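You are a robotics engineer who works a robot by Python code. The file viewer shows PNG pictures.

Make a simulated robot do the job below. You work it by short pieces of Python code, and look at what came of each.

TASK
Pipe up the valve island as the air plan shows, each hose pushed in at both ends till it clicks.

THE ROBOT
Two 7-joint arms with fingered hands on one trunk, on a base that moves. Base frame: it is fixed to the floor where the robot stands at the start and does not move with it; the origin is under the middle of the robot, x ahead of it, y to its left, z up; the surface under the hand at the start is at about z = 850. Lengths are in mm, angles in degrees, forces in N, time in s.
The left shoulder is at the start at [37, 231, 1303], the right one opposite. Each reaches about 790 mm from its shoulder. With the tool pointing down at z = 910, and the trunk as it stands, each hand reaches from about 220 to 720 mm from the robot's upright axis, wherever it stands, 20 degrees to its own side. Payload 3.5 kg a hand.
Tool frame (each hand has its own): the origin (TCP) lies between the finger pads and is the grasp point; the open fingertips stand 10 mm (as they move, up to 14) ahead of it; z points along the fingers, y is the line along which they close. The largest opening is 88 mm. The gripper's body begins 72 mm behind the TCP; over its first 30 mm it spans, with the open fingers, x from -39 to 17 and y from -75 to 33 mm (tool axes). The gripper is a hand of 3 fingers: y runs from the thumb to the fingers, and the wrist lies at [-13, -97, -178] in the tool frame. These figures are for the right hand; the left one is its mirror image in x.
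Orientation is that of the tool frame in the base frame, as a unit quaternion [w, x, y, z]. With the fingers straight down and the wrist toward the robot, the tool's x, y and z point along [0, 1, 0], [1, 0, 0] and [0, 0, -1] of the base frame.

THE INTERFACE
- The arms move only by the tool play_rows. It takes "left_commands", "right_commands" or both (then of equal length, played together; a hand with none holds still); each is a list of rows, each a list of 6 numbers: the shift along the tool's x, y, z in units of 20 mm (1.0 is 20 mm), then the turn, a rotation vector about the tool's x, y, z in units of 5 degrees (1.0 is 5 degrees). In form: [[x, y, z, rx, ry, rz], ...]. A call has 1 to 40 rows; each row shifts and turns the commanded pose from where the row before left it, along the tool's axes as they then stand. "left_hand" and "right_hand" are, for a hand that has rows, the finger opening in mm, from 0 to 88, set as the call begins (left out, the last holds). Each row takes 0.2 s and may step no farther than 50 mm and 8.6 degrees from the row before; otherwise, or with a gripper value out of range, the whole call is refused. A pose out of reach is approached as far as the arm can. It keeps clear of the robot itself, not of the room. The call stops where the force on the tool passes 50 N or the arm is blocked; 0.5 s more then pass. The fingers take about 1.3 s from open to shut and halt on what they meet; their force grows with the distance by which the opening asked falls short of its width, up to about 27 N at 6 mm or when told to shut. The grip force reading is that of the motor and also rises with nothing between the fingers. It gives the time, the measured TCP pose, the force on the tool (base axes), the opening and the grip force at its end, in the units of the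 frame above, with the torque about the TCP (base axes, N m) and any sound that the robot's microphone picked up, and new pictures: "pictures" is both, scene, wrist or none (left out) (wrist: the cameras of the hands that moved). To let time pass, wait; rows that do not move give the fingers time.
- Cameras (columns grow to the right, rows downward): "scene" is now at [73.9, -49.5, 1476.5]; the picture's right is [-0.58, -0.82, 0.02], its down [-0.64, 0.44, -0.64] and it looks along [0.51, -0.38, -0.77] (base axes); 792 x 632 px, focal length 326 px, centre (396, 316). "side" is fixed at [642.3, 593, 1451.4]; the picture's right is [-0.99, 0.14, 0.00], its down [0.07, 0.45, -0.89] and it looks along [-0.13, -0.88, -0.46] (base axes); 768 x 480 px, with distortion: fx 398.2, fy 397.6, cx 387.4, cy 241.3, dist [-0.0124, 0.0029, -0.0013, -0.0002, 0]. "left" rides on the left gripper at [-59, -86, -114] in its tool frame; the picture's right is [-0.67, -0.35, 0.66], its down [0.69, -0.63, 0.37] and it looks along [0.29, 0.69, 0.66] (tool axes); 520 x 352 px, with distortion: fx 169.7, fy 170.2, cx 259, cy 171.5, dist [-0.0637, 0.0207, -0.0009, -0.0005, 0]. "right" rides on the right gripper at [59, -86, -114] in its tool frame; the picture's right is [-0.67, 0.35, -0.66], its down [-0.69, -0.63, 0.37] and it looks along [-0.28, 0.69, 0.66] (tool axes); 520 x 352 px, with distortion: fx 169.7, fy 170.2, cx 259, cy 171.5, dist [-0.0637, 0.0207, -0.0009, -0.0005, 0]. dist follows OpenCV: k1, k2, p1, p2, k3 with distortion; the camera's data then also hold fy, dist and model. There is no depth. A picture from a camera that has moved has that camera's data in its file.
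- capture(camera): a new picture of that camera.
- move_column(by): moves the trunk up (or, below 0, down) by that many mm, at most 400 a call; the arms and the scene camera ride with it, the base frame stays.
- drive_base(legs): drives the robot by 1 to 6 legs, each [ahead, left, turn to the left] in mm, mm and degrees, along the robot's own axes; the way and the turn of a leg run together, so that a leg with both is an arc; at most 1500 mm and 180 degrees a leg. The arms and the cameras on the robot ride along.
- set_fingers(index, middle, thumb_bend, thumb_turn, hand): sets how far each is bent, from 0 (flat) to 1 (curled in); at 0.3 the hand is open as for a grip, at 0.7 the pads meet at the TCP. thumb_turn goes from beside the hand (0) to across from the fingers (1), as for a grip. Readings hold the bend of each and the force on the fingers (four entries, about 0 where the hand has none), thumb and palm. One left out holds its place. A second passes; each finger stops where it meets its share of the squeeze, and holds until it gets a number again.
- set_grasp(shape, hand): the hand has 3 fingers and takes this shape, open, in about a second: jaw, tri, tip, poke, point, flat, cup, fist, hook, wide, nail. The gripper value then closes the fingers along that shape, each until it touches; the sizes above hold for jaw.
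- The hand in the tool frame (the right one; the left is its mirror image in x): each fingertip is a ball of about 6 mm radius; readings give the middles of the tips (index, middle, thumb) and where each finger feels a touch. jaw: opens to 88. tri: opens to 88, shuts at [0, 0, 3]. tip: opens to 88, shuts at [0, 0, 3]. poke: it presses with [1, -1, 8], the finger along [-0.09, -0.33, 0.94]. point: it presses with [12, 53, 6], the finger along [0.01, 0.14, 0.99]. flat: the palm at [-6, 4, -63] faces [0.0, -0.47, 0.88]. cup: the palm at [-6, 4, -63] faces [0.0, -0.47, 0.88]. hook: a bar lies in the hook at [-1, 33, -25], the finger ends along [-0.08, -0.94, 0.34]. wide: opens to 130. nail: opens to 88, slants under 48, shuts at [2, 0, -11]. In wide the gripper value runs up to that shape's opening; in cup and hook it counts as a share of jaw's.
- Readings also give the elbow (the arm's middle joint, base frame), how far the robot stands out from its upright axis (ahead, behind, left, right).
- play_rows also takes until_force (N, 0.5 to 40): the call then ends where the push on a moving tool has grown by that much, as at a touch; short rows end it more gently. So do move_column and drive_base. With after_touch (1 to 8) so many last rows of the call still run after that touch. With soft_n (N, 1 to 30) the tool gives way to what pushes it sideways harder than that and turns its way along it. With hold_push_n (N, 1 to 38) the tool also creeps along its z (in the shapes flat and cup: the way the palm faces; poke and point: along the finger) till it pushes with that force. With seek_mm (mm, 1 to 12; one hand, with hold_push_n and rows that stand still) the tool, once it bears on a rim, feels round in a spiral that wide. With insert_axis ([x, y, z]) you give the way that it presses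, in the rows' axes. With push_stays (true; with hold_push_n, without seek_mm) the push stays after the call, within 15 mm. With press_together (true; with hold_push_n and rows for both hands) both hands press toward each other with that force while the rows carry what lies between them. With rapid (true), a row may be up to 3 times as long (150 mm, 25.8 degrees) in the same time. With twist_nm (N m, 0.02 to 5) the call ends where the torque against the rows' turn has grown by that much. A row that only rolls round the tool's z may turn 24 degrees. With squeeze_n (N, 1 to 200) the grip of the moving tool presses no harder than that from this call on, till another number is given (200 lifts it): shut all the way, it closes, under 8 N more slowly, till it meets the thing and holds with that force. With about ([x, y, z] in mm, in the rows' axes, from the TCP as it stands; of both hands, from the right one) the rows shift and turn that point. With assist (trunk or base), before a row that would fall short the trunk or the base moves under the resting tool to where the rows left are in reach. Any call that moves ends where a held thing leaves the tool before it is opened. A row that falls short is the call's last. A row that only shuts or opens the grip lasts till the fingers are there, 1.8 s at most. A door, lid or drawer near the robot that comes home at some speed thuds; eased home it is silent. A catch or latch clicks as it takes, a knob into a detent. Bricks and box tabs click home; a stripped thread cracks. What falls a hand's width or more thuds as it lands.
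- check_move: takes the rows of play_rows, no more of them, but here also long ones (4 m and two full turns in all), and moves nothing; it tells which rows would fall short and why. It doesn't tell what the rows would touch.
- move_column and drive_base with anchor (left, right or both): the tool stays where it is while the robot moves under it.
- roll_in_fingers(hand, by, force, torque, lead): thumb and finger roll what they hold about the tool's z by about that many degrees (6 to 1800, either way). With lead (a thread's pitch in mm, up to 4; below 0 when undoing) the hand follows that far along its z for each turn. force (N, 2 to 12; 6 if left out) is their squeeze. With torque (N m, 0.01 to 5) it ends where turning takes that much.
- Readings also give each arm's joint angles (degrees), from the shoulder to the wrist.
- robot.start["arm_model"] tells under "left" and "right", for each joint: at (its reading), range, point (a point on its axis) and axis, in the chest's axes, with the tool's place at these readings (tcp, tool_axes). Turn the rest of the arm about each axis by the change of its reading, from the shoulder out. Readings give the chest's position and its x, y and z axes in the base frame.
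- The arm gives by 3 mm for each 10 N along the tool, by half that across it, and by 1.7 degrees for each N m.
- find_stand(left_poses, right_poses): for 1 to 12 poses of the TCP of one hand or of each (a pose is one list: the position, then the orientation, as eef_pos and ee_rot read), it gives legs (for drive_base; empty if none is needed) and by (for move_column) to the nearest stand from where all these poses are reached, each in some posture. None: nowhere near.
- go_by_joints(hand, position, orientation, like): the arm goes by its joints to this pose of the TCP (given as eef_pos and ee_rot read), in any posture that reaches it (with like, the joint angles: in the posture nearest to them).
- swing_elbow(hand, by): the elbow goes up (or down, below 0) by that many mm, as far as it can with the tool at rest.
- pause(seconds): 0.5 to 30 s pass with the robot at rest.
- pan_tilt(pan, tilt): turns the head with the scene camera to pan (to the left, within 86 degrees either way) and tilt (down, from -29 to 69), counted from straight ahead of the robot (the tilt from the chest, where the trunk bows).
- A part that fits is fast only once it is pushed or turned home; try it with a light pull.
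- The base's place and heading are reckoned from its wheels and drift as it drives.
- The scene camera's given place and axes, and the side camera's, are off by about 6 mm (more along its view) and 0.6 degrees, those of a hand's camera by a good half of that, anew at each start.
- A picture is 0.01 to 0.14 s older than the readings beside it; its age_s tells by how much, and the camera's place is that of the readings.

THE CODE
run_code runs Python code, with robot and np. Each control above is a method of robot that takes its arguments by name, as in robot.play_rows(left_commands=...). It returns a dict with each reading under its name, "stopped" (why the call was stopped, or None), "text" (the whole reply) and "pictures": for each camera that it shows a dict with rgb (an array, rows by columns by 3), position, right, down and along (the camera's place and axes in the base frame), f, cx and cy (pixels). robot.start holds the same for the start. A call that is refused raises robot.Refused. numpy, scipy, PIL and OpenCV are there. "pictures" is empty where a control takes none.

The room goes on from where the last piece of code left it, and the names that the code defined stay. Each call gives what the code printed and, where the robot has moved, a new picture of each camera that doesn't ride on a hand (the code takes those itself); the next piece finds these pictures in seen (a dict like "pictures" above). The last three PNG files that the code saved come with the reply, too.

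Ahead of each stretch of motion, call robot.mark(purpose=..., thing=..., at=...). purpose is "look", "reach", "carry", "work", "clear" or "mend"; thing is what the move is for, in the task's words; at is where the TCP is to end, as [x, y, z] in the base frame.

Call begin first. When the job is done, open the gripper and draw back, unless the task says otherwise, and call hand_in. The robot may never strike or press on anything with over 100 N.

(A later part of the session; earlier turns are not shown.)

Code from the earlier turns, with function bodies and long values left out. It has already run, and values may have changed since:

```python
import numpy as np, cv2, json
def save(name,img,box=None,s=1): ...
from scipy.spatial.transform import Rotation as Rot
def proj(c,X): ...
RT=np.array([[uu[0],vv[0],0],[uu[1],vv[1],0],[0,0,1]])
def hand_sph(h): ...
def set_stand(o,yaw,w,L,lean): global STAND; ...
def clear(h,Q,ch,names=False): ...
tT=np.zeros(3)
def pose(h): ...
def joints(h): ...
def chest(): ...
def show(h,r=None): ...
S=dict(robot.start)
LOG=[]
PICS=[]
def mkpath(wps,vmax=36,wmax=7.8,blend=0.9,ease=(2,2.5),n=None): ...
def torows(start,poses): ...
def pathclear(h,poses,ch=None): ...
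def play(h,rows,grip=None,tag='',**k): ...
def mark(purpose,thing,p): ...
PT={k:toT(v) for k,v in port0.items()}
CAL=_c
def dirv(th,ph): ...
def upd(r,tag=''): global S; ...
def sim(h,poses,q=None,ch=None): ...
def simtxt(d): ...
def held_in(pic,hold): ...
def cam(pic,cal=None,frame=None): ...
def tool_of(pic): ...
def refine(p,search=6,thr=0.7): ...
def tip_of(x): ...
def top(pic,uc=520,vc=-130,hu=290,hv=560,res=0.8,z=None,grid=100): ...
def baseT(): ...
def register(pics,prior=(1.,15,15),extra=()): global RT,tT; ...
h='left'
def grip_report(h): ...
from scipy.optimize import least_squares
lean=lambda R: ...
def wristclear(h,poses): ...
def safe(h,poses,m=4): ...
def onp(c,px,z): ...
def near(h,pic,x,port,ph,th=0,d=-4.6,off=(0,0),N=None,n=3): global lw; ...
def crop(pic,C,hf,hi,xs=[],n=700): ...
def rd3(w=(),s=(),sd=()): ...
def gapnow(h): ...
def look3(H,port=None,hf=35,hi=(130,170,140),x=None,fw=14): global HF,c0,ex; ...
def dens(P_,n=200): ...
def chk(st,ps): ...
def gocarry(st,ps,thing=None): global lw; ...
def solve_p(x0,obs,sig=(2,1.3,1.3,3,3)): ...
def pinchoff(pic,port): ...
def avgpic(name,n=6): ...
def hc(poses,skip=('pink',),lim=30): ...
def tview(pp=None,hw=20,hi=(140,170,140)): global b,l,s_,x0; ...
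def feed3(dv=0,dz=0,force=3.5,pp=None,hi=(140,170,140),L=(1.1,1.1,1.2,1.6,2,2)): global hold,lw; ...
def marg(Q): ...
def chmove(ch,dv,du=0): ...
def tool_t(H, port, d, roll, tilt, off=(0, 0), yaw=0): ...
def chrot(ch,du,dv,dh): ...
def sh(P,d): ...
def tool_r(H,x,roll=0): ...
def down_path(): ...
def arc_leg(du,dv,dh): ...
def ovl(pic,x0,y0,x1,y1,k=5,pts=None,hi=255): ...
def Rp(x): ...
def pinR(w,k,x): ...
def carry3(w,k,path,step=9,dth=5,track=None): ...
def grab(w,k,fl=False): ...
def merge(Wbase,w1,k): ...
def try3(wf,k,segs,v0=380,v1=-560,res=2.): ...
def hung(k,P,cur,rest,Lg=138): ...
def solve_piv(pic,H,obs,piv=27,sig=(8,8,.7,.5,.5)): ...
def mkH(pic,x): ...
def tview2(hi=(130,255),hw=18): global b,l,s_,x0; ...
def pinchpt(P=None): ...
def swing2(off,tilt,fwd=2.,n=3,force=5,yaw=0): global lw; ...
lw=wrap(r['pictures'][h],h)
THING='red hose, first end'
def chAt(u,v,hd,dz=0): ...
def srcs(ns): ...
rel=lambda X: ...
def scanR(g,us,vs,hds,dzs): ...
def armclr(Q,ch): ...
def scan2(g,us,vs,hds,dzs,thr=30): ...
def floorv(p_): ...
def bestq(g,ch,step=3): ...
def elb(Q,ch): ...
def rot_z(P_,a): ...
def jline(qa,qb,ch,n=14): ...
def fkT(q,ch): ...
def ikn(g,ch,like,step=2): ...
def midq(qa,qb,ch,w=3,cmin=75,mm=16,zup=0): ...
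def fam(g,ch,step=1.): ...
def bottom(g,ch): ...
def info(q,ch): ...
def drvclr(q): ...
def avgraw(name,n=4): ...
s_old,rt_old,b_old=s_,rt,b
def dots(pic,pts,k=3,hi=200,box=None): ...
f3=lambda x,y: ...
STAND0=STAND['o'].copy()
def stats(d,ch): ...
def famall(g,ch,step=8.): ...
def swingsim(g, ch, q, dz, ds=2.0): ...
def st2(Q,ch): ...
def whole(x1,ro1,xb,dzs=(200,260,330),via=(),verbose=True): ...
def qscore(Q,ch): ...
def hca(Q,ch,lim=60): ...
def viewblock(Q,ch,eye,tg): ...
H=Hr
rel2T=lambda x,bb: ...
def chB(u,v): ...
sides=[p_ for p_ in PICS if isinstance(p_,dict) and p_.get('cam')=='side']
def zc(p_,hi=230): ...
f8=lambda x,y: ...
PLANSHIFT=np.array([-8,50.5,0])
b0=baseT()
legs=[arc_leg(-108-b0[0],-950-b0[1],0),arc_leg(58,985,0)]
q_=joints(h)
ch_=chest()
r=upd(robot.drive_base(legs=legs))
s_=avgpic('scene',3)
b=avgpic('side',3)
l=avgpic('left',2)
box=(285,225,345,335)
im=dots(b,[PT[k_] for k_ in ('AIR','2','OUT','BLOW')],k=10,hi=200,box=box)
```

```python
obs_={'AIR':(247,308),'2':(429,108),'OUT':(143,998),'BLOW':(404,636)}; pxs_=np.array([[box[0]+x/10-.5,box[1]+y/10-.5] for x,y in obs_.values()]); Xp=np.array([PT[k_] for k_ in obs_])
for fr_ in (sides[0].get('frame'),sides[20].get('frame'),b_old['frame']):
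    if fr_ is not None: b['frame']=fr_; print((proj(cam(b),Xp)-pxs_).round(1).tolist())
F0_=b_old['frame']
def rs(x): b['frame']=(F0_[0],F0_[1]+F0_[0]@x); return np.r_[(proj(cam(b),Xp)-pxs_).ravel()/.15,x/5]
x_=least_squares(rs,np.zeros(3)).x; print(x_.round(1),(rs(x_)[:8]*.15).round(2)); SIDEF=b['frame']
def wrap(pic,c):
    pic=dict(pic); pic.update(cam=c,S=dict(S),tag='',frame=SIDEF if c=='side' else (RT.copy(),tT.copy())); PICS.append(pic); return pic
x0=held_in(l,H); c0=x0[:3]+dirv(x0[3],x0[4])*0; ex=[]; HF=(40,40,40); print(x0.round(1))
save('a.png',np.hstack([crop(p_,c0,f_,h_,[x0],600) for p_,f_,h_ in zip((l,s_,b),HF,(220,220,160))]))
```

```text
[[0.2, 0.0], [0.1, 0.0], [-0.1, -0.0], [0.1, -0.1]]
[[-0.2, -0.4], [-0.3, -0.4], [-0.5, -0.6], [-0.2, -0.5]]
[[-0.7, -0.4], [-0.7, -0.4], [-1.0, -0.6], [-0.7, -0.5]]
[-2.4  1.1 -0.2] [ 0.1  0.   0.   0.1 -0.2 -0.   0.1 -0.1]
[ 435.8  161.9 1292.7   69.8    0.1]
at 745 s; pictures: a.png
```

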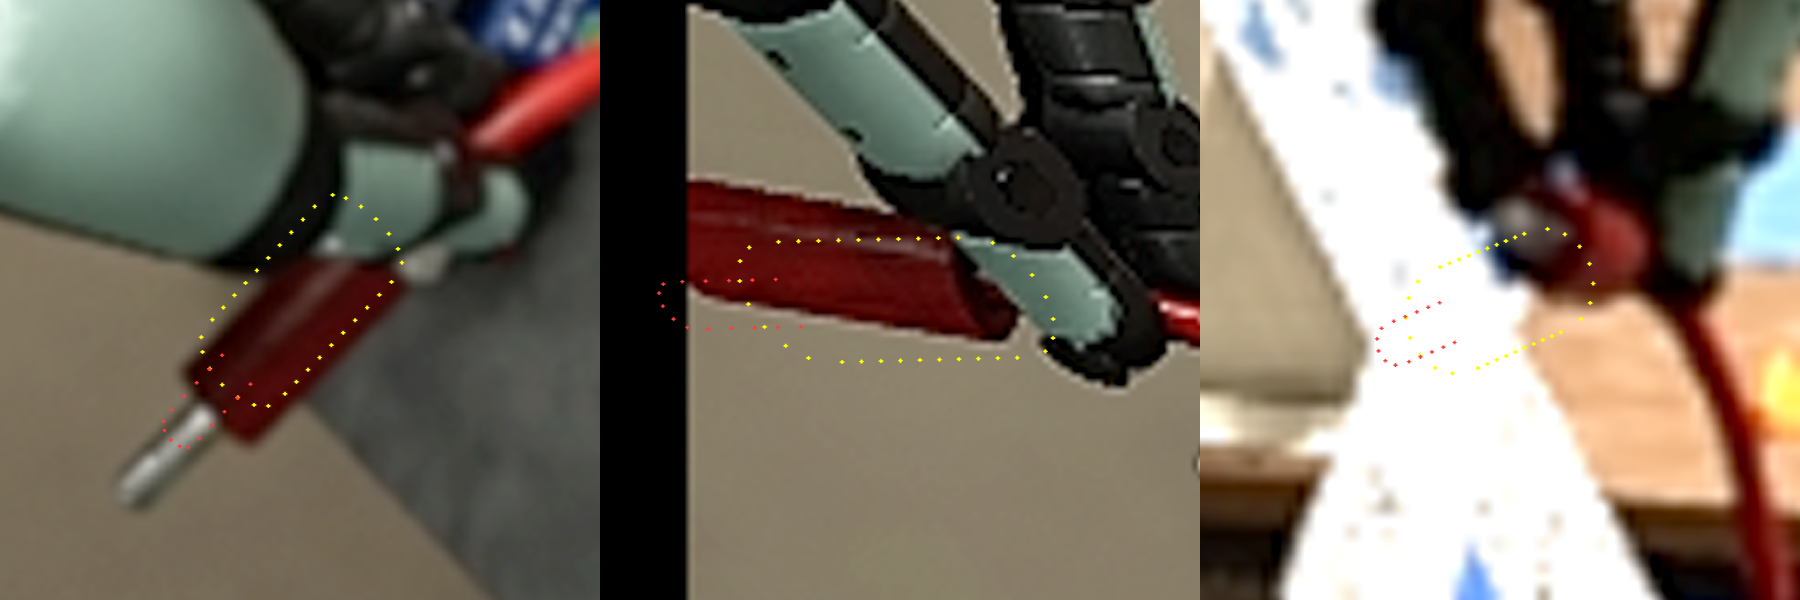

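```python
SIDEF=sides[0]['frame']; b['frame']=SIDEF
xc=solve_p(x0,rd3(w=[('pt',122,502,28,.5),('pt',217,407,13,.6)],s=[('pt',985,282,-13,1.2),('ln',700,237,.5),('ln',850,258,.5)],sd=[('pt',1520,226,28,2.5)]),sig=(4,4,4,12,15))
save('a.png',np.hstack([crop(p_,c0,f_,h_,[xc],600) for p_,f_,h_ in zip((l,s_,b),HF,(220,220,160))]))
Hh=mkH(l,xc)
PA=[(84,141),(120,156),(160,188),(195,226),(209,270),(209,305),(220,328),(245,328),(285,320),(320,324),(345,333)]
PB=[(456,147),(461,162),(466,190),(473,218),(480,245),(477,258),(465,260),(457,268),(450,284)]
cA,cB=cam(s_),cam(b)
for px in PA:
    zs=np.arange(853,1310,2.); X_=np.array([onp(cA,px,z) for z in zs]); D=np.linalg.norm(proj(cB,X_)[:,None]-dens(np.c_[np.array(PB,float),np.zeros(len(PB))],200)[None,:,:2],axis=2).min(1); i=D.argmin(); print(px,X_[i].round(),D[i].round(1))
```

```text
x [ 430.7  162.5 1300.    92.5   22.4] d [-5.1  0.7  7.3 22.8 22.3] res [ 1.4 -0.4 -1.5 -1.4 -1.4 -0.3 -0.1  1.   0.4 -0.8] tip [-278.6  131.5  407.9]
hold [ 30.1 -10.6  -2.3] [ 0.8 -0.4 -0.4]
(84, 141) [ 416.  123. 1289.] 4.2
(120, 156) [ 414.  104. 1273.] 0.7
(160, 188) [ 403.   87. 1243.] 0.8
(195, 226) [ 397.   75. 1199.] 0.9
(209, 270) [ 380.   82. 1151.] 0.7
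(209, 305) [ 364.  100. 1113.] 0.7
(220, 328) [ 368.  107. 1063.] 0.2
(245, 328) [ 399.   89. 1013.] 0.1
(285, 320) [ 356.   25. 1053.] 0.2
(320, 324) [381. -19. 989.] 0.1
(345, 333) [419. -61. 889.] 0.2
at 745 s; pictures: a.png
```

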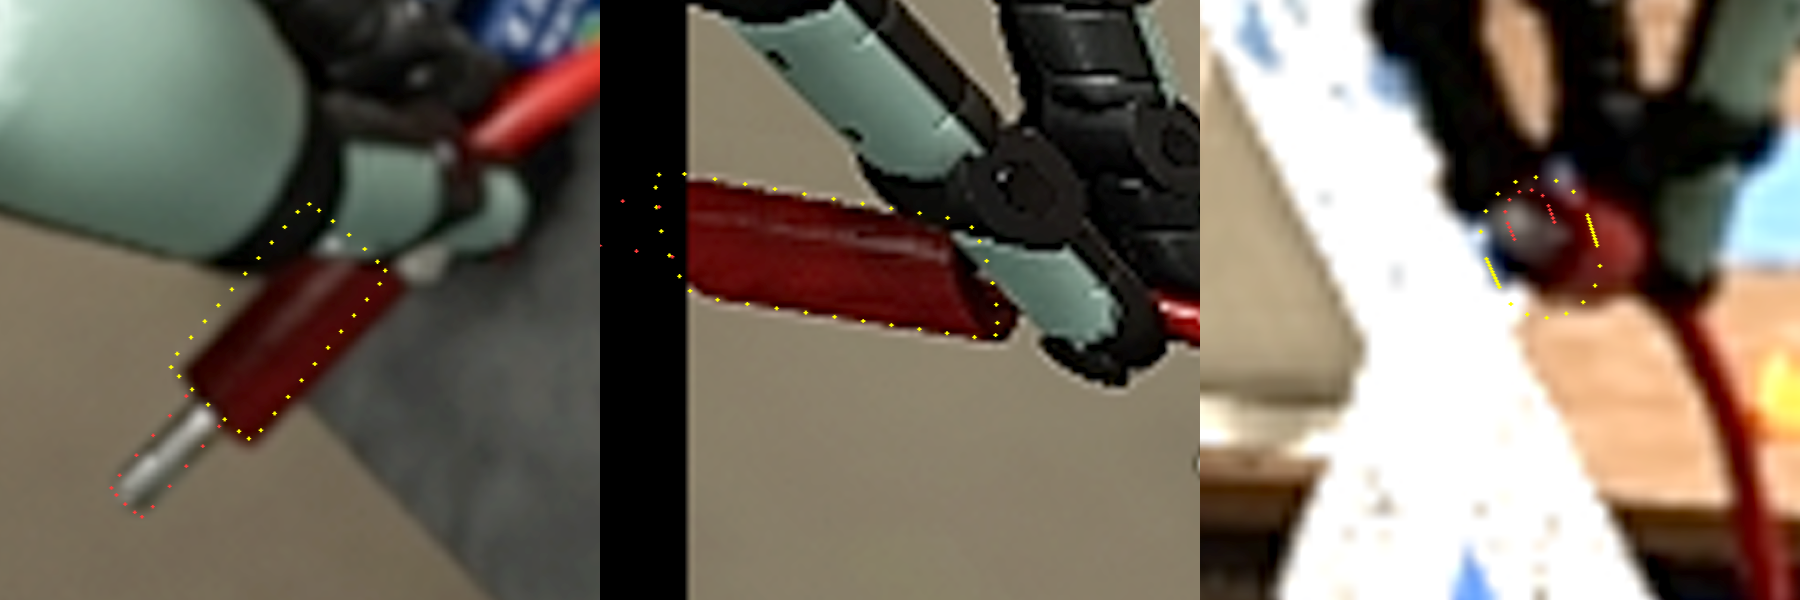

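```python
st=pose(h); ch_=chest()
wp=[tool_r(H,(500,270,1175,48,0),0),tool_r(H,(590,245,1045,18,0),-4),tool_r(H,(635,150,965,-4,0),-8)]
ps=mkpath([st]+wp,vmax=30,wmax=7,ease=(3,3)); gB=tool_t(H,'BLOW',-12,-20,3); ps2=mkpath([ps[-1],gB],vmax=15)
d=sim(h,ps+ps2); print(len(ps),simtxt(d),st2(d['Q'],ch_),hc(ps,lim=50)); print(d['Q'][::3].round().astype(int).tolist()); print(safe(h,ps),chk(st,ps)[:400])
```

```text
18 err 0.000 arm 72(row 28) hand 29 self 194 limit 21 q4min 52 q6min 101 dq 10 end [33, 37, 21, 52, 108, -102, -55] (21, 72, 29, 194) {}
[[-26, 106, 73, 120, 137, -116, 88], [-25, 92, 68, 123, 131, -111, 68], [-21, 77, 60, 119, 128, -109, 41], [-9, 67, 44, 108, 125, -107, 12], [5, 60, 31, 91, 126, -111, -13], [20, 53, 20, 74, 125, -117, -30], [24, 51, 18, 68, 124, -118, -35], [27, 46, 19, 64, 118, -113, -40], [30, 41, 20, 59, 113, -108, -47], [33, 38, 21, 53, 108, -102, -55]]
  clear (71, 'island', 3) wrist 96.4 
True every row is in reach
left fingertips at the last pose, as now bent (base frame): [[617.0, -110.0, 967.0], [628.0, -118.0, 966.0], [628.0, -102.0, 964.0]]
at 745 s; pictures: scene, side
```

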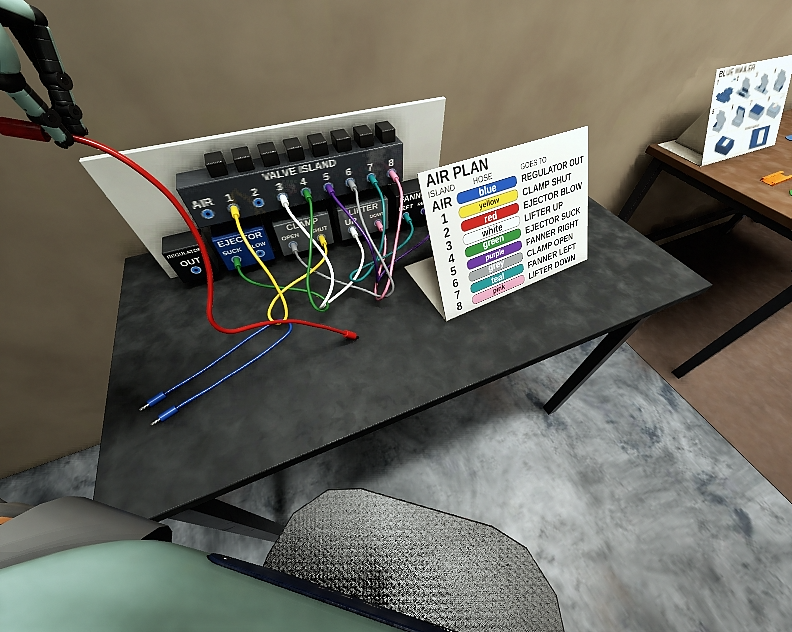

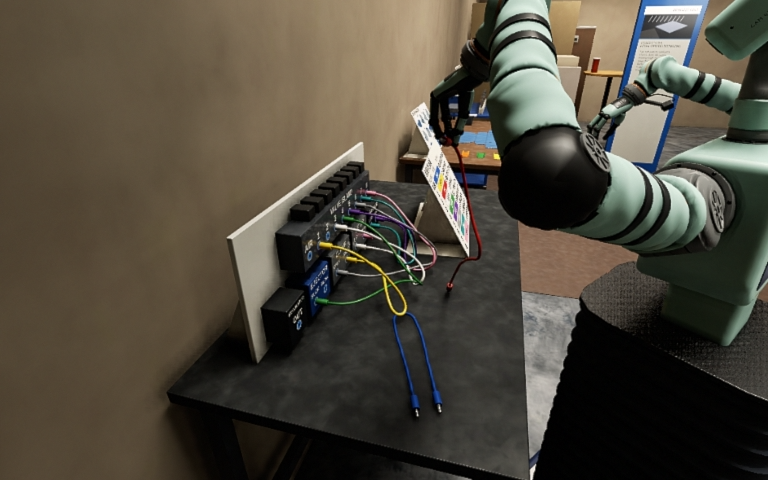

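```python
port='BLOW'; gocarry(st,ps); l=lw; refine(l); s_=avgpic('scene',2); b=avgpic('side',2); print(list(l['obs']),list(s_['obs']))
x0=look3(H,None,40,(170,190,150),fw=4); save('b.png',top(s_,uc=500,vc=20,hu=250,hv=350,res=.7,z=857,grid=50))
```

```text
left T [601.3 149.9 968.6] q [  24.   51.   18.   69.  125. -120.  -34.] elbow [ 351.  324. 1069.] F [ 0.3  0.8 -0.1] w 0.0 gf 8.2 t 748.6
   {"left joints allow a turn about the tool's z of": [60.0, -230.0]}
  F [0.0, 0.1, 0.0] tips [[-4.6, 1.9, 3.3], [9.2, 0.9, 4.3], [-0.9, -12.8, 5.4]] touch-tip [None, None, None]
  gap 14.3 None
['OUT'] ['AIR', '2']
nominal [633.4 148.3 964.   -4.4   0. ] tip
at 749 s; pictures: scene, side, a.png, b.png
```

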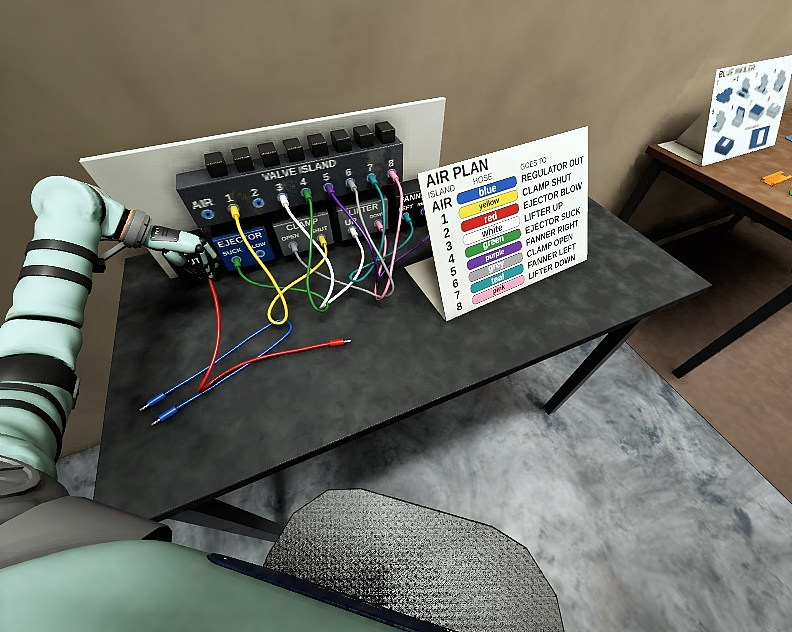

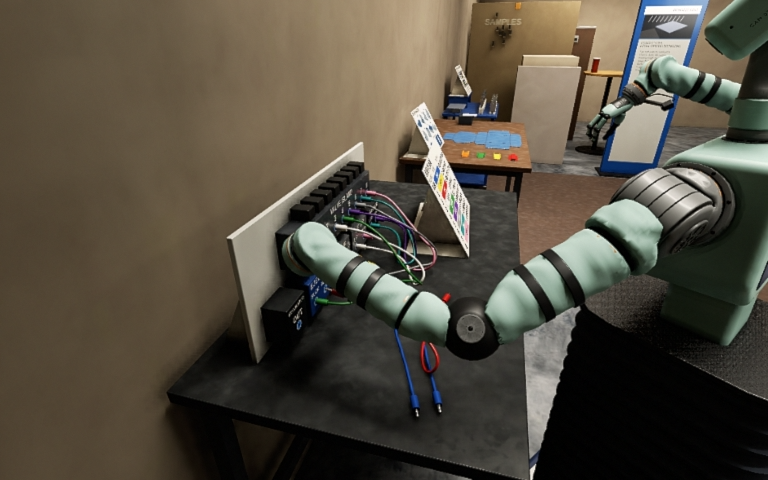

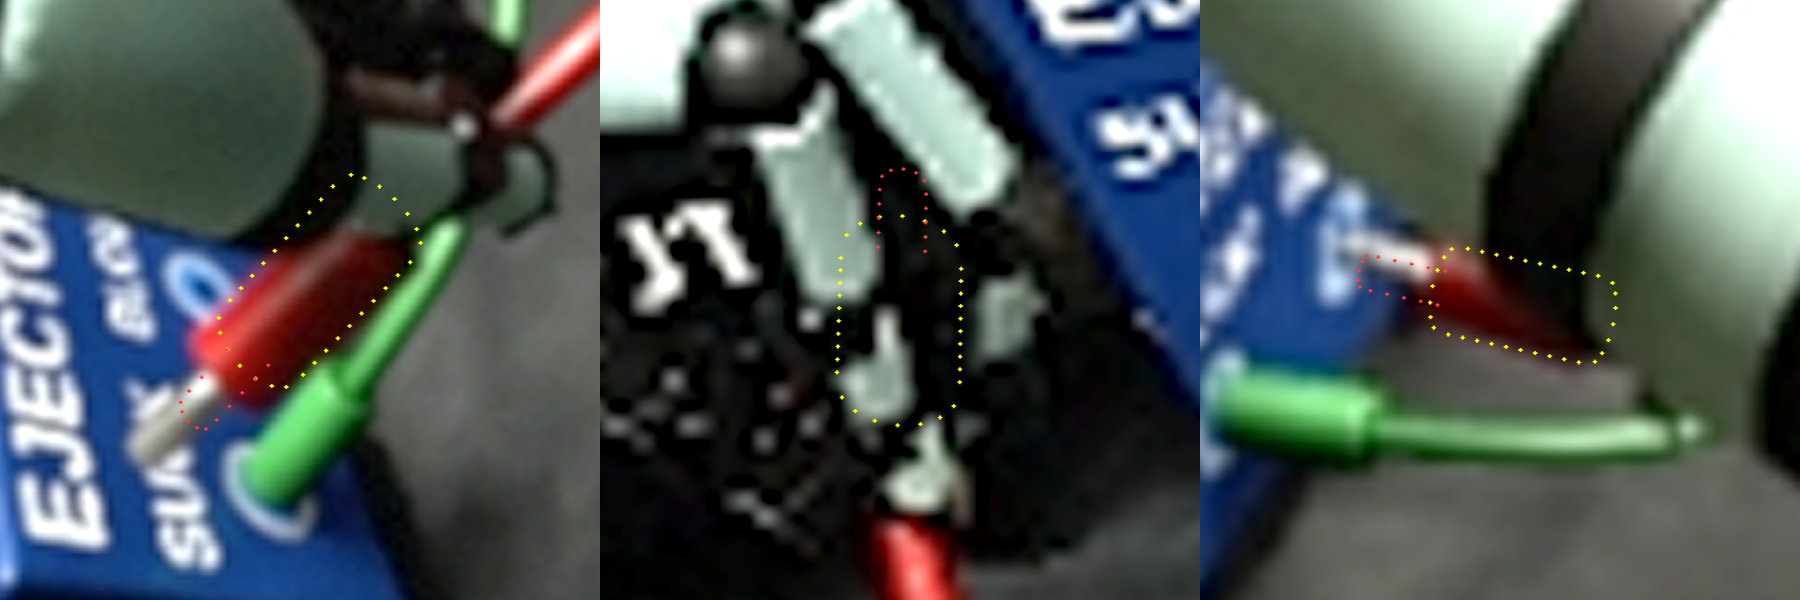

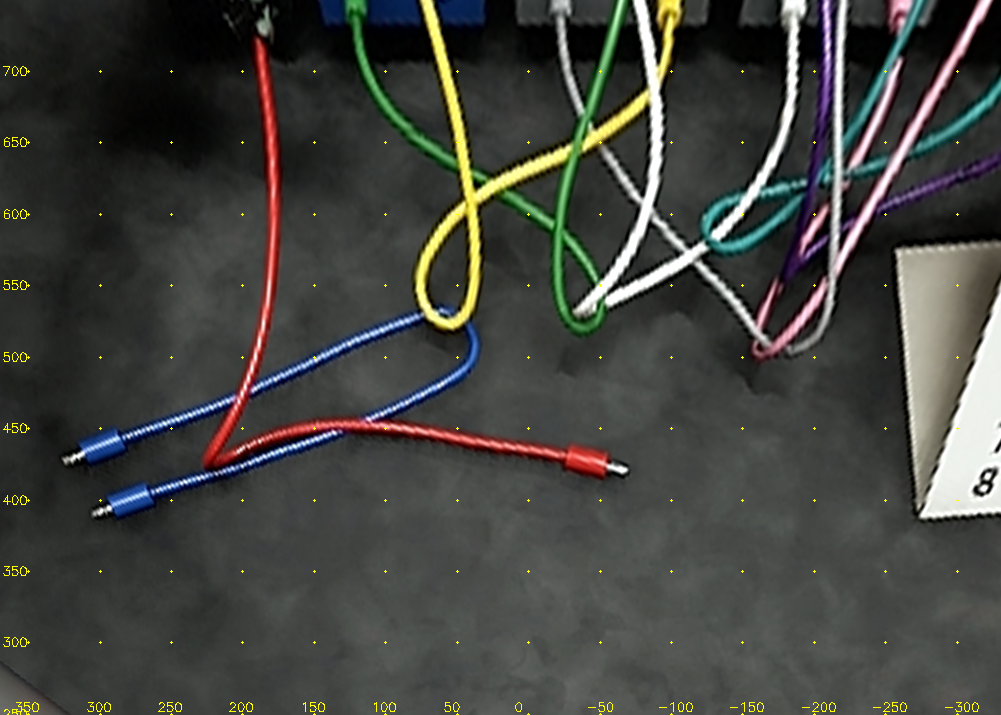

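```python
xc=solve_p(x0,rd3(w=[('pt',142,453,28,.5),('pt',219,374,13,.6),('ln',350,265,1.)],sd=[('pt',1340,243,28,1.2),('pt',1435,266,13,1.5),('ln',1570,310,1.)]),sig=(4,3,3,12,15))
save('a.png',np.hstack([crop(p_,c0,f_,h_,[xc],600) for p_,f_,h_ in zip((l,s_,b),HF,(170,190,150))]))
Hh=mkH(l,xc); print(H['C'],H['a'].round(3)); print(tool_of(l)[0].round(1),pose(h)[0].round(1)); print(S[h+'_touch'] if h+'_touch' in S else None,S[h+'_bend'],S[h+'_finger forces'])
```

```text
x [635.2 152.2 968.2   4.3  12.9] d [ 1.9  3.9  4.2  8.6 12.9] res [-0.3 -0.4  0.9 -0.2 -1.4 -0.8  0.1 -1.2  0.5  0.9] tip [-45.6  97.3  71.6]
hold [32.9 -9.2  0.3] [ 1.  -0.2 -0.2]
[31.5 -5.7  5. ] [ 1.  -0.1  0. ]
[601.3 148.6 968.7] [601.3 149.9 968.6]
None [0.7, 0.71, 0.7, 1.0] [0.0, 0.1, 0.1, 0.0, 0.0, 0.0]
at 749 s; pictures: a.png
```

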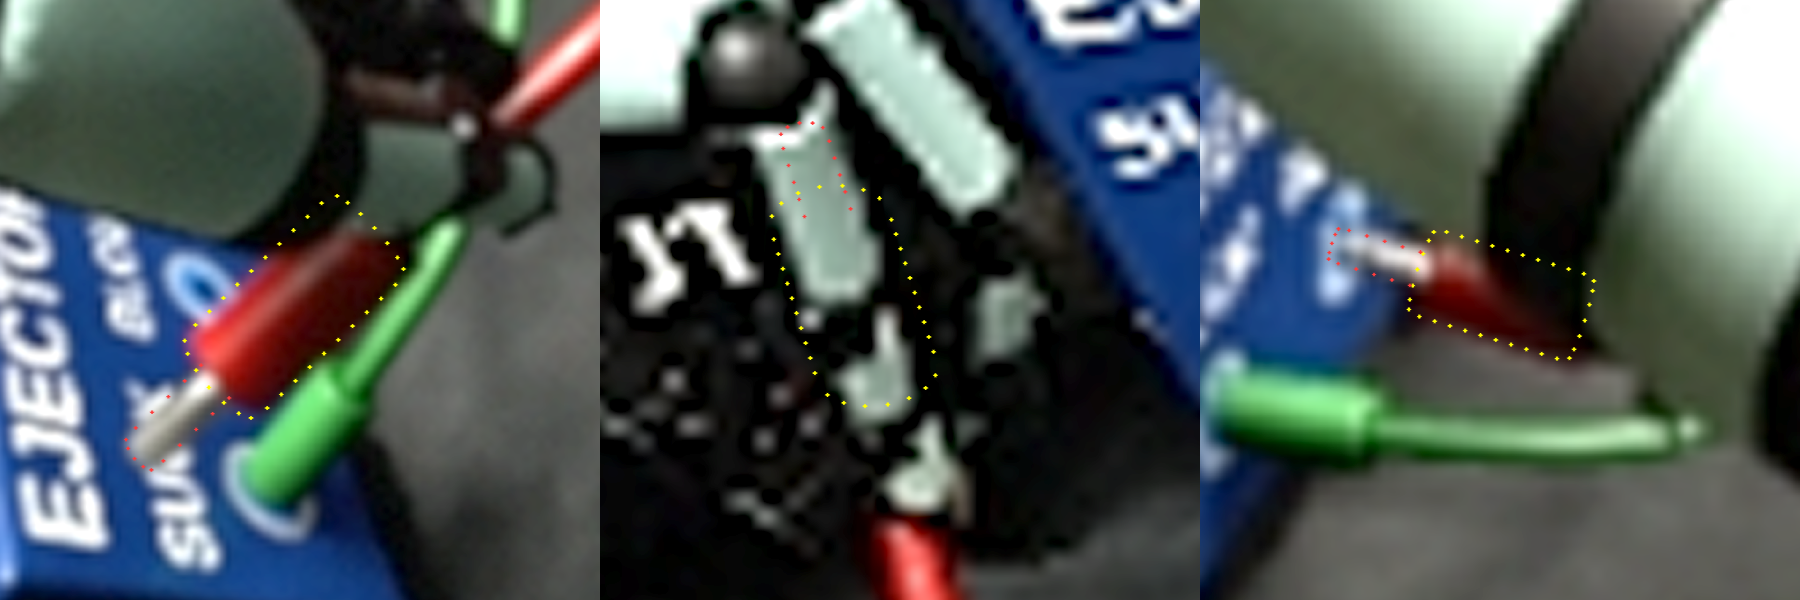

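```python
H=Hh; ch_=chest(); eye=cam(s_)['position']
def fingblock(P_,eye,tg):
    Hs=np.vstack([hand_sph(h),[[-5,4,3,7],[9,3,4,7],[-5,12,-12,8],[9,12,-12,8],[0,-12,4,7],[0,-19,-13,9]]]); X=P_[0]+Hs[:,:3]@P_[1].T; d=(tg-eye)/np.linalg.norm(tg-eye); t=(X-eye)@d; return int((np.linalg.norm(X-eye-t[:,None]*d,axis=1)-Hs[:,3]).min())
for ro in (-15,-22,-28,-34):
    for ti in (4,8,12):
        gB=tool_t(H,'BLOW',-4,ro,ti); gF=tool_t(H,'BLOW',2,ro,ti); w_=gB[0]+gB[1]@[13,-97,-178]
        print(ro,ti,'wrist',w_.round().astype(int).tolist(),round(wristclear(h,[gF])),pathclear(h,[gF])[0],hc([gB,gF],lim=30),'view',fingblock(gB,eye,PT['BLOW']+[-8,0,0]),'plug',np.round(gB[1]@H['a'],2),'lean',round(lean(gB[1]),1))
```

```text
-15 4 wrist [702, 189, 1048] -13 (-26, 'island', 1) {'green': (14, 16), 'yellow': (28, 3)} view -3 plug [1.  0.  0.1] lean -8.9
-15 8 wrist [690, 189, 1047] -11 (-17, 'island', 1) {'green': (12, 16), 'yellow': (28, 3)} view -8 plug [1.  0.  0.1] lean -4.9
-15 12 wrist [677, 188, 1046] -5 (-7, 'island', 1) {'green': (11, 16), 'yellow': (28, 3)} view -10 plug [1.  0.1 0.2] lean -0.9
-22 4 wrist [702, 206, 1031] 4 (-15, 'island', 2) {'green': (11, 8), 'yellow': (29, 5)} view -5 plug [1.  0.  0.1] lean -8.9
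-22 8 wrist [690, 205, 1030] 5 (-9, 'island', 1) {'green': (9, 8)} view -8 plug [1.  0.1 0.1] lean -4.9
-22 12 wrist [677, 205, 1029] 9 (-1, 'island', 1) {'green': (7, 8)} view -13 plug [1.  0.1 0.2] lean -0.9
-28 4 wrist [702, 218, 1015] 16 (-11, 'island', 2) {'green': (7, 8)} view -10 plug [1.  0.  0.1] lean -8.9
-28 8 wrist [690, 218, 1014] 17 (-3, 'island', 2) {'green': (5, 8)} view -5 plug [1.  0.1 0.1] lean -4.9
-28 12 wrist [677, 217, 1013] 20 (2, 'low', 0) {'green': (4, 8)} view -10 plug [1.  0.1 0.2] lean -0.9
-34 4 wrist [702, 229, 997] 27 (-21, 'low', 0) {'green': (2, 8)} view -12 plug [1.  0.  0.1] lean -8.9
-34 8 wrist [690, 229, 997] 28 (-18, 'low', 0) {'green': (1, 8)} view -8 plug [1.  0.1 0.1] lean -4.9
-34 12 wrist [677, 228, 995] 30 (-12, 'low', 0) {'green': (1, 8)} view -6 plug [1.  0.1 0.2] lean -0.9
at 749 s; pictures: none, as the robot has not moved
```

```python
st=tool_of(l); gP=tool_t(H,'BLOW',-12,-27,13); w1=tool_t(H,'BLOW',-22,-22,9,off=(14,40))
ps=mkpath([st,w1,gP],vmax=16,wmax=5,ease=(2,2.5)); d=sim(h,ps); print(len(ps),simtxt(d),hc(ps,lim=30),gP[0].round())
print([(tip_of(np.r_[p_+R_@H['C'],np.degrees(np.arctan2((R_@H['a'])[1],(R_@H['a'])[0])),np.degrees(np.arcsin((R_@H['a'])[2]))])).round().astype(int).tolist() for p_,R_ in ps])
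if safe(h,ps):
    mark('carry',THING,gP[0]); r=play(h,torows(st,ps),pictures='wrist'); grip_report(h); l=avgpic('left',3); s_=avgpic('scene',3); b=avgpic('side',2); print(list(l['obs']),list(s_['obs']))
    x0=look3(H,port,32,(150,190,150))
```

```text
11 err 0.000 arm 48(row 10) hand 13 self 225 limit 29 q4min 31 q6min 109 dq 5 end [41, 39, 21, 32, 117, -109, -68] {'green': (1, 8), 'yellow': (-3, 5)} [635.  52. 899.]
[[663, 151, 973], [667, 140, 969], [671, 126, 964], [675, 112, 958], [679, 97, 953], [683, 84, 946], [687, 72, 937], [690, 65, 926], [694, 60, 913], [695, 58, 905], [696, 57, 903]]
  clear (14, 'low', 0) wrist 26.2 
left T [634.5  53.2 899.6] q [  41.   40.   21.   32.  118. -110.  -67.] elbow [ 381.  233. 1073.] F [-1.5  0.9  0. ] w 0.0 gf 7.9 t 751.7
   {"left joints allow a turn about the tool's z of": [0.0, -220.0]}
  F [0.0, 0.1, 0.0] tips [[-4.6, 1.9, 3.3], [9.2, 0.9, 4.3], [-0.9, -12.8, 5.4]] touch-tip [None, None, None]
['BLOW'] ['AIR', '2']
nominal [668.5  55.6 898.    6.5  11.1] tip [-12.3   1.9   0.6]
at 752 s; pictures: scene, side, a.png
```

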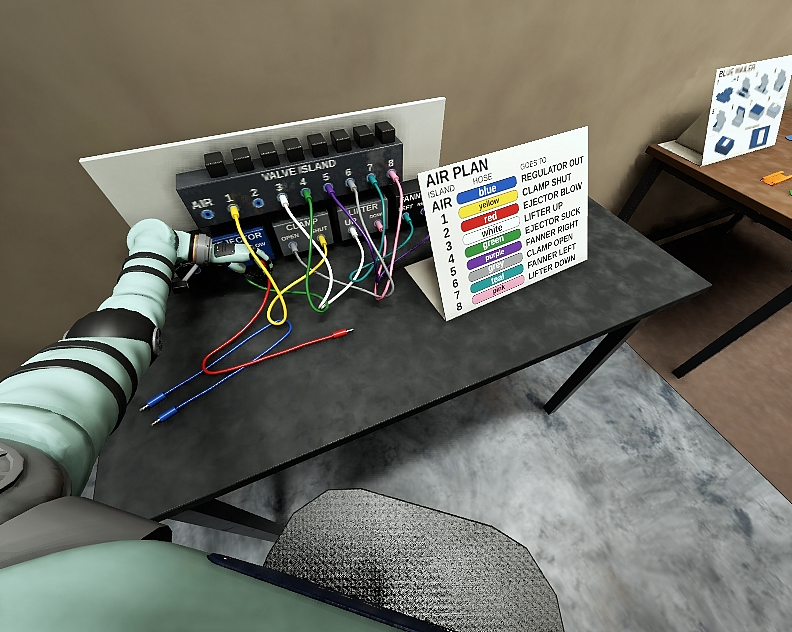

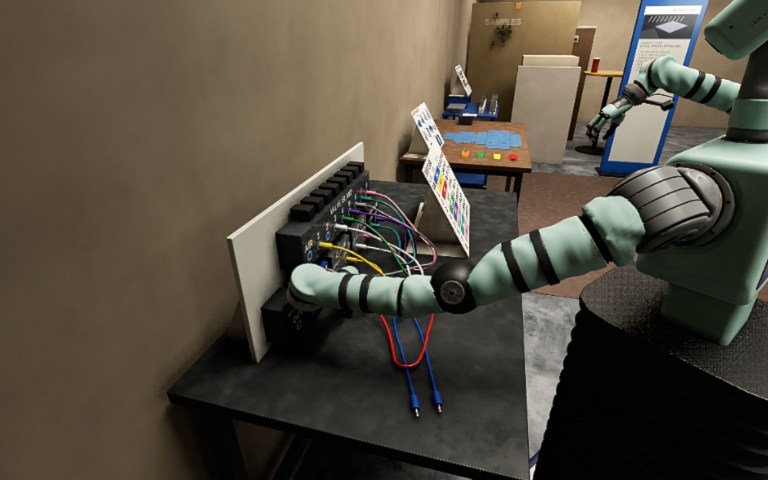

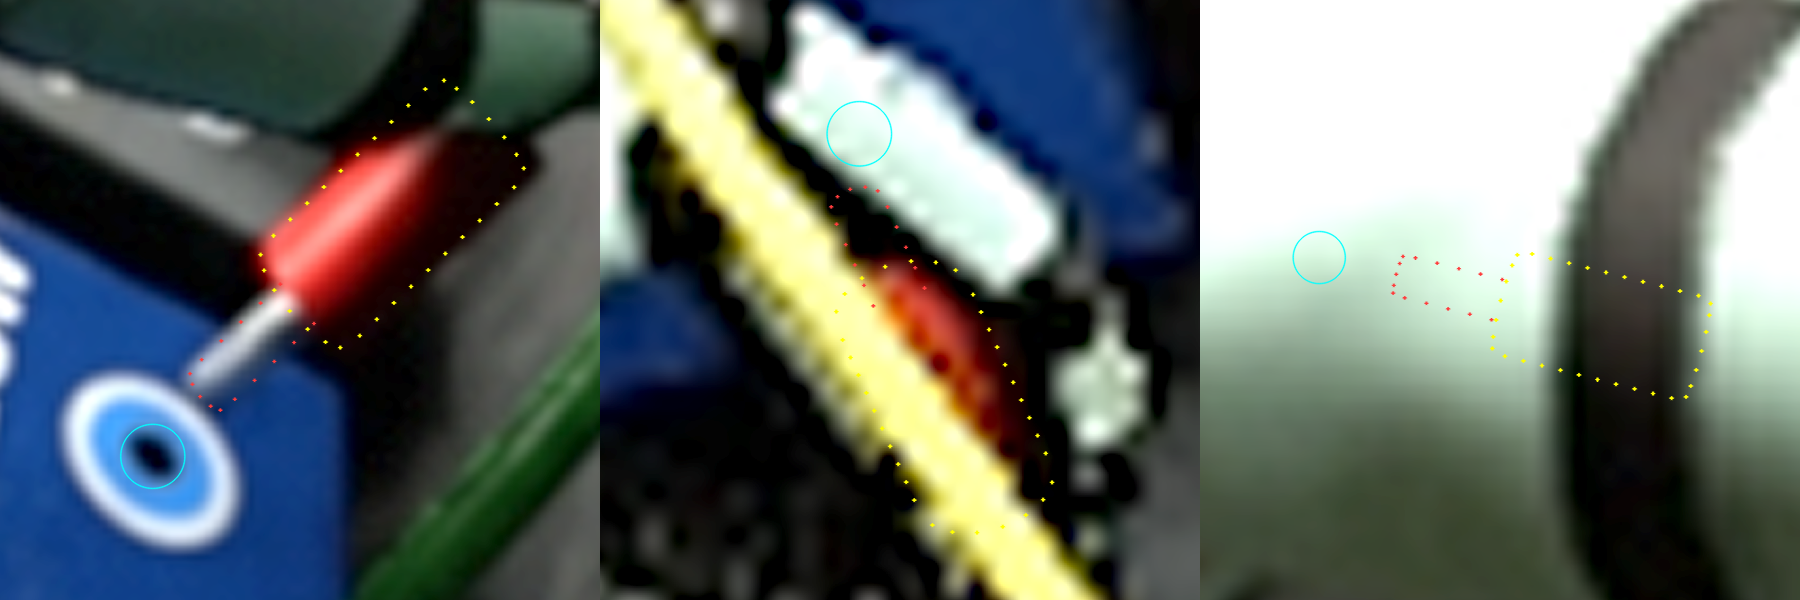

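```python
xp_=solve_piv(l,H,rd3(w=[('pt',203,391,28,.5),('pt',291,299,13,.5)],s=[('ln',935,330,1.2)])); print(xp_ if not isinstance(xp_,dict) else 'dict')
```

```text
z [ 0.8  0.6  1.2  0.1 -0.1] sd [1.  1.2 0.5 0.5 0.5] res [-0.6 -0.3  1.6 -0.4  1.2] x [669.7  55.2 898.3   5.5  10.9] tip [-11.    0.9   0.8]
[669.7  55.2 898.3   5.5  10.9]
at 752 s; pictures: none, as the robot has not moved
```

```python
mark('work',THING,pose(h)[0]+[20,0,0]); H=near(h,l,xp_,port,11,5.5,d=-4); tview(['BLOW'],hi=(140,190,140)); print(wristclear(h,[tool_of(l)]),pathclear(h,[tool_of(l)]))
```

```text
clear (10, 'low', 0) wrist 22.9 
left T [642.4  53.2 899.5] q [  45.   41.   21.   23.  116. -110.  -72.] elbow [ 395.  221. 1092.] F [-1.2  1.7 -0.6] w 0.0 gf 7.7 t 752.6
   {"left joints allow a turn about the tool's z of": [0.0, -220.0]}
  F [0.0, 0.0, 0.0] tips [[-4.6, 1.9, 3.3], [9.2, 0.9, 4.3], [-0.9, -12.8, 5.4]] touch-tip [None, None, None]
model tip [-3.4 -1.   0.2] [ 5.6 10.9]
21.87306746069615 ((9, 'low', 0), (9, 'low', 0))
at 753 s; pictures: scene, side, b.png
```

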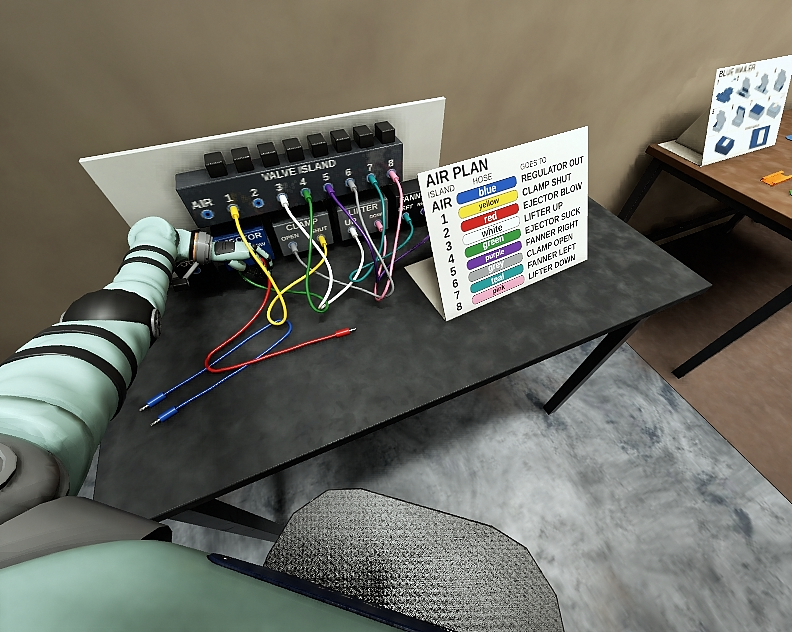

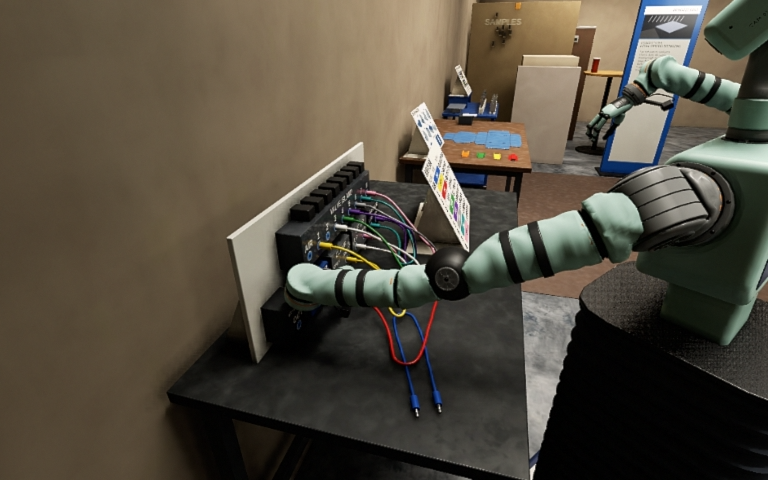

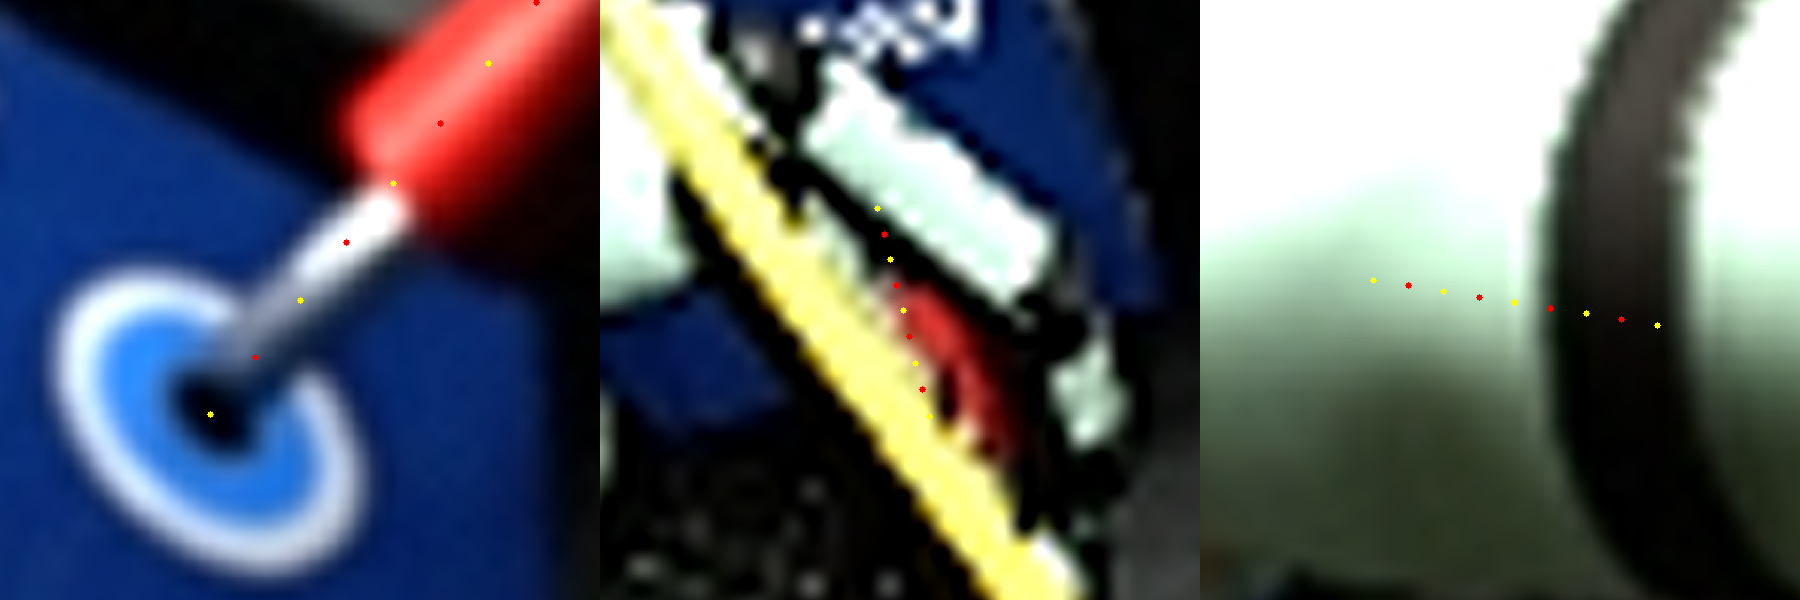

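```python
feed3(0.3,0,pp=['BLOW'],hi=(140,190,140)); print(wristclear(h,[tool_of(l)]),pathclear(h,[tool_of(l)])); o=pinchoff(l,port)
```

```text
left T [645.5  52.3 898.5] q [  50.   43.   20.   14.  114. -109.  -77.] elbow [ 407.  211. 1118.] F [ 0.3  0.  -0.2] w 0.0 gf 7.7 t 754.0
   {'left hand out of reach, approached as far as the arm can': 'row 6 (row 6: the arm is stretched; short by 3.0 mm and 0.0 degrees)', "left joints allow a turn about the tool's z of": [0.0, 0.0]}
  F [0.0, 0.0, 0.0] tips [[-4.6, 1.9, 3.3], [9.2, 0.9, 4.3], [-0.9, -12.8, 5.4]] touch-tip [None, None, None]
model tip [0.7 0.1 0.4] [ 5.7 11. ]
21.25600363838359 ((7, 'low', 0), (7, 'low', 0))
pinch-port [-60.6  -1.7 -10.3] axis in tool [ 1.  -0.2  0. ]
at 754 s; pictures: scene, side, b.png
```

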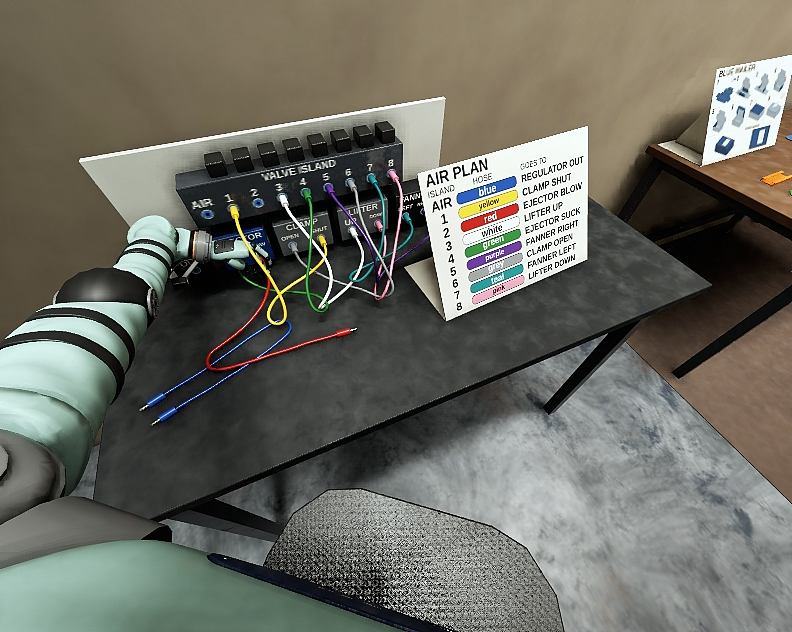

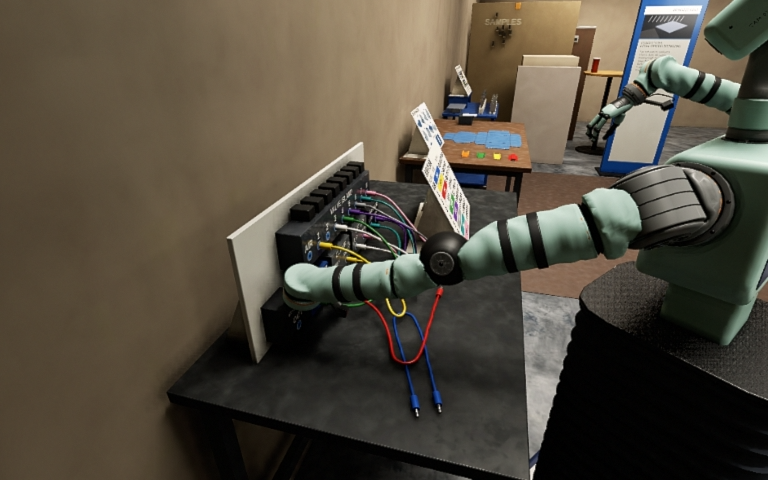

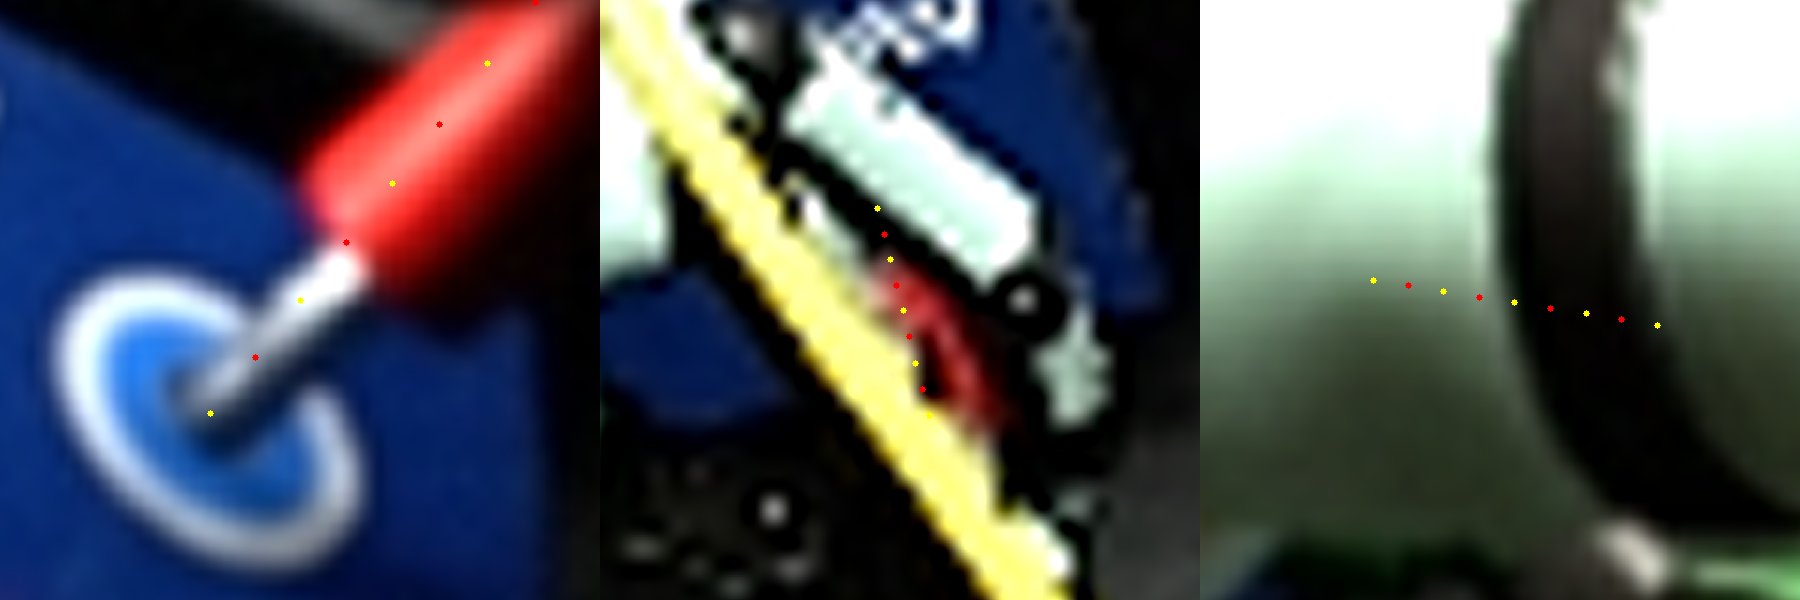

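```python
t_=LOG[-1][1]['text']; print([ln for ln in t_.split('\n') if 'reach' in ln or 'stop' in ln or 'command' in ln], LOG[-1][1]['stopped'])
print(robot.check_move(left_commands=[[0,0,0,0,0,0]])['text'])
st=pose(h); print(st[0].round(1)); tipc=H['C']+28*H['a']
def abouttip(st,c,ds,tilts):
    o=st[0]+st[1]@c; out=[]
    for d_,t in zip(ds,tilts):
        R=st[1]@Rot.from_euler('y',t,degrees=True).as_matrix(); out.append((o+np.array(d_,float)-R@c,R))
    return out
ps=abouttip(st,tipc,[(0,0,0),(1.2,0,0),(2.4,0,0),(3.6,0,0),(4.8,0,0)],[1.2,1.8,2.2,2.5,2.6]); print(chk(st,ps)); print([(p_+R_@[13,-97,-178]).round().tolist() for p_,R_ in [st]+ps])
```

```text
['left hand out of reach, approached as far as the arm can: row 6 (row 6: the arm is stretched; short by 3.0 mm and 0.0 degrees)'] None
every row is in reach
left fingertips at the last pose, as now bent (base frame): [[618.0, -218.0, 897.0], [628.0, -226.0, 897.0], [628.0, -212.0, 889.0]]
[645.5  52.3 898.5]
every row is in reach
left fingertips at the last pose, as now bent (base frame): [[622.0, -222.0, 894.0], [632.0, -229.0, 895.0], [632.0, -216.0, 887.0]]
[[676.0, 216.0, 1015.0], [673.0, 216.0, 1014.0], [672.0, 216.0, 1013.0], [672.0, 216.0, 1013.0], [673.0, 216.0, 1012.0], [674.0, 216.0, 1012.0]]
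at 754 s; pictures: scene, side
```

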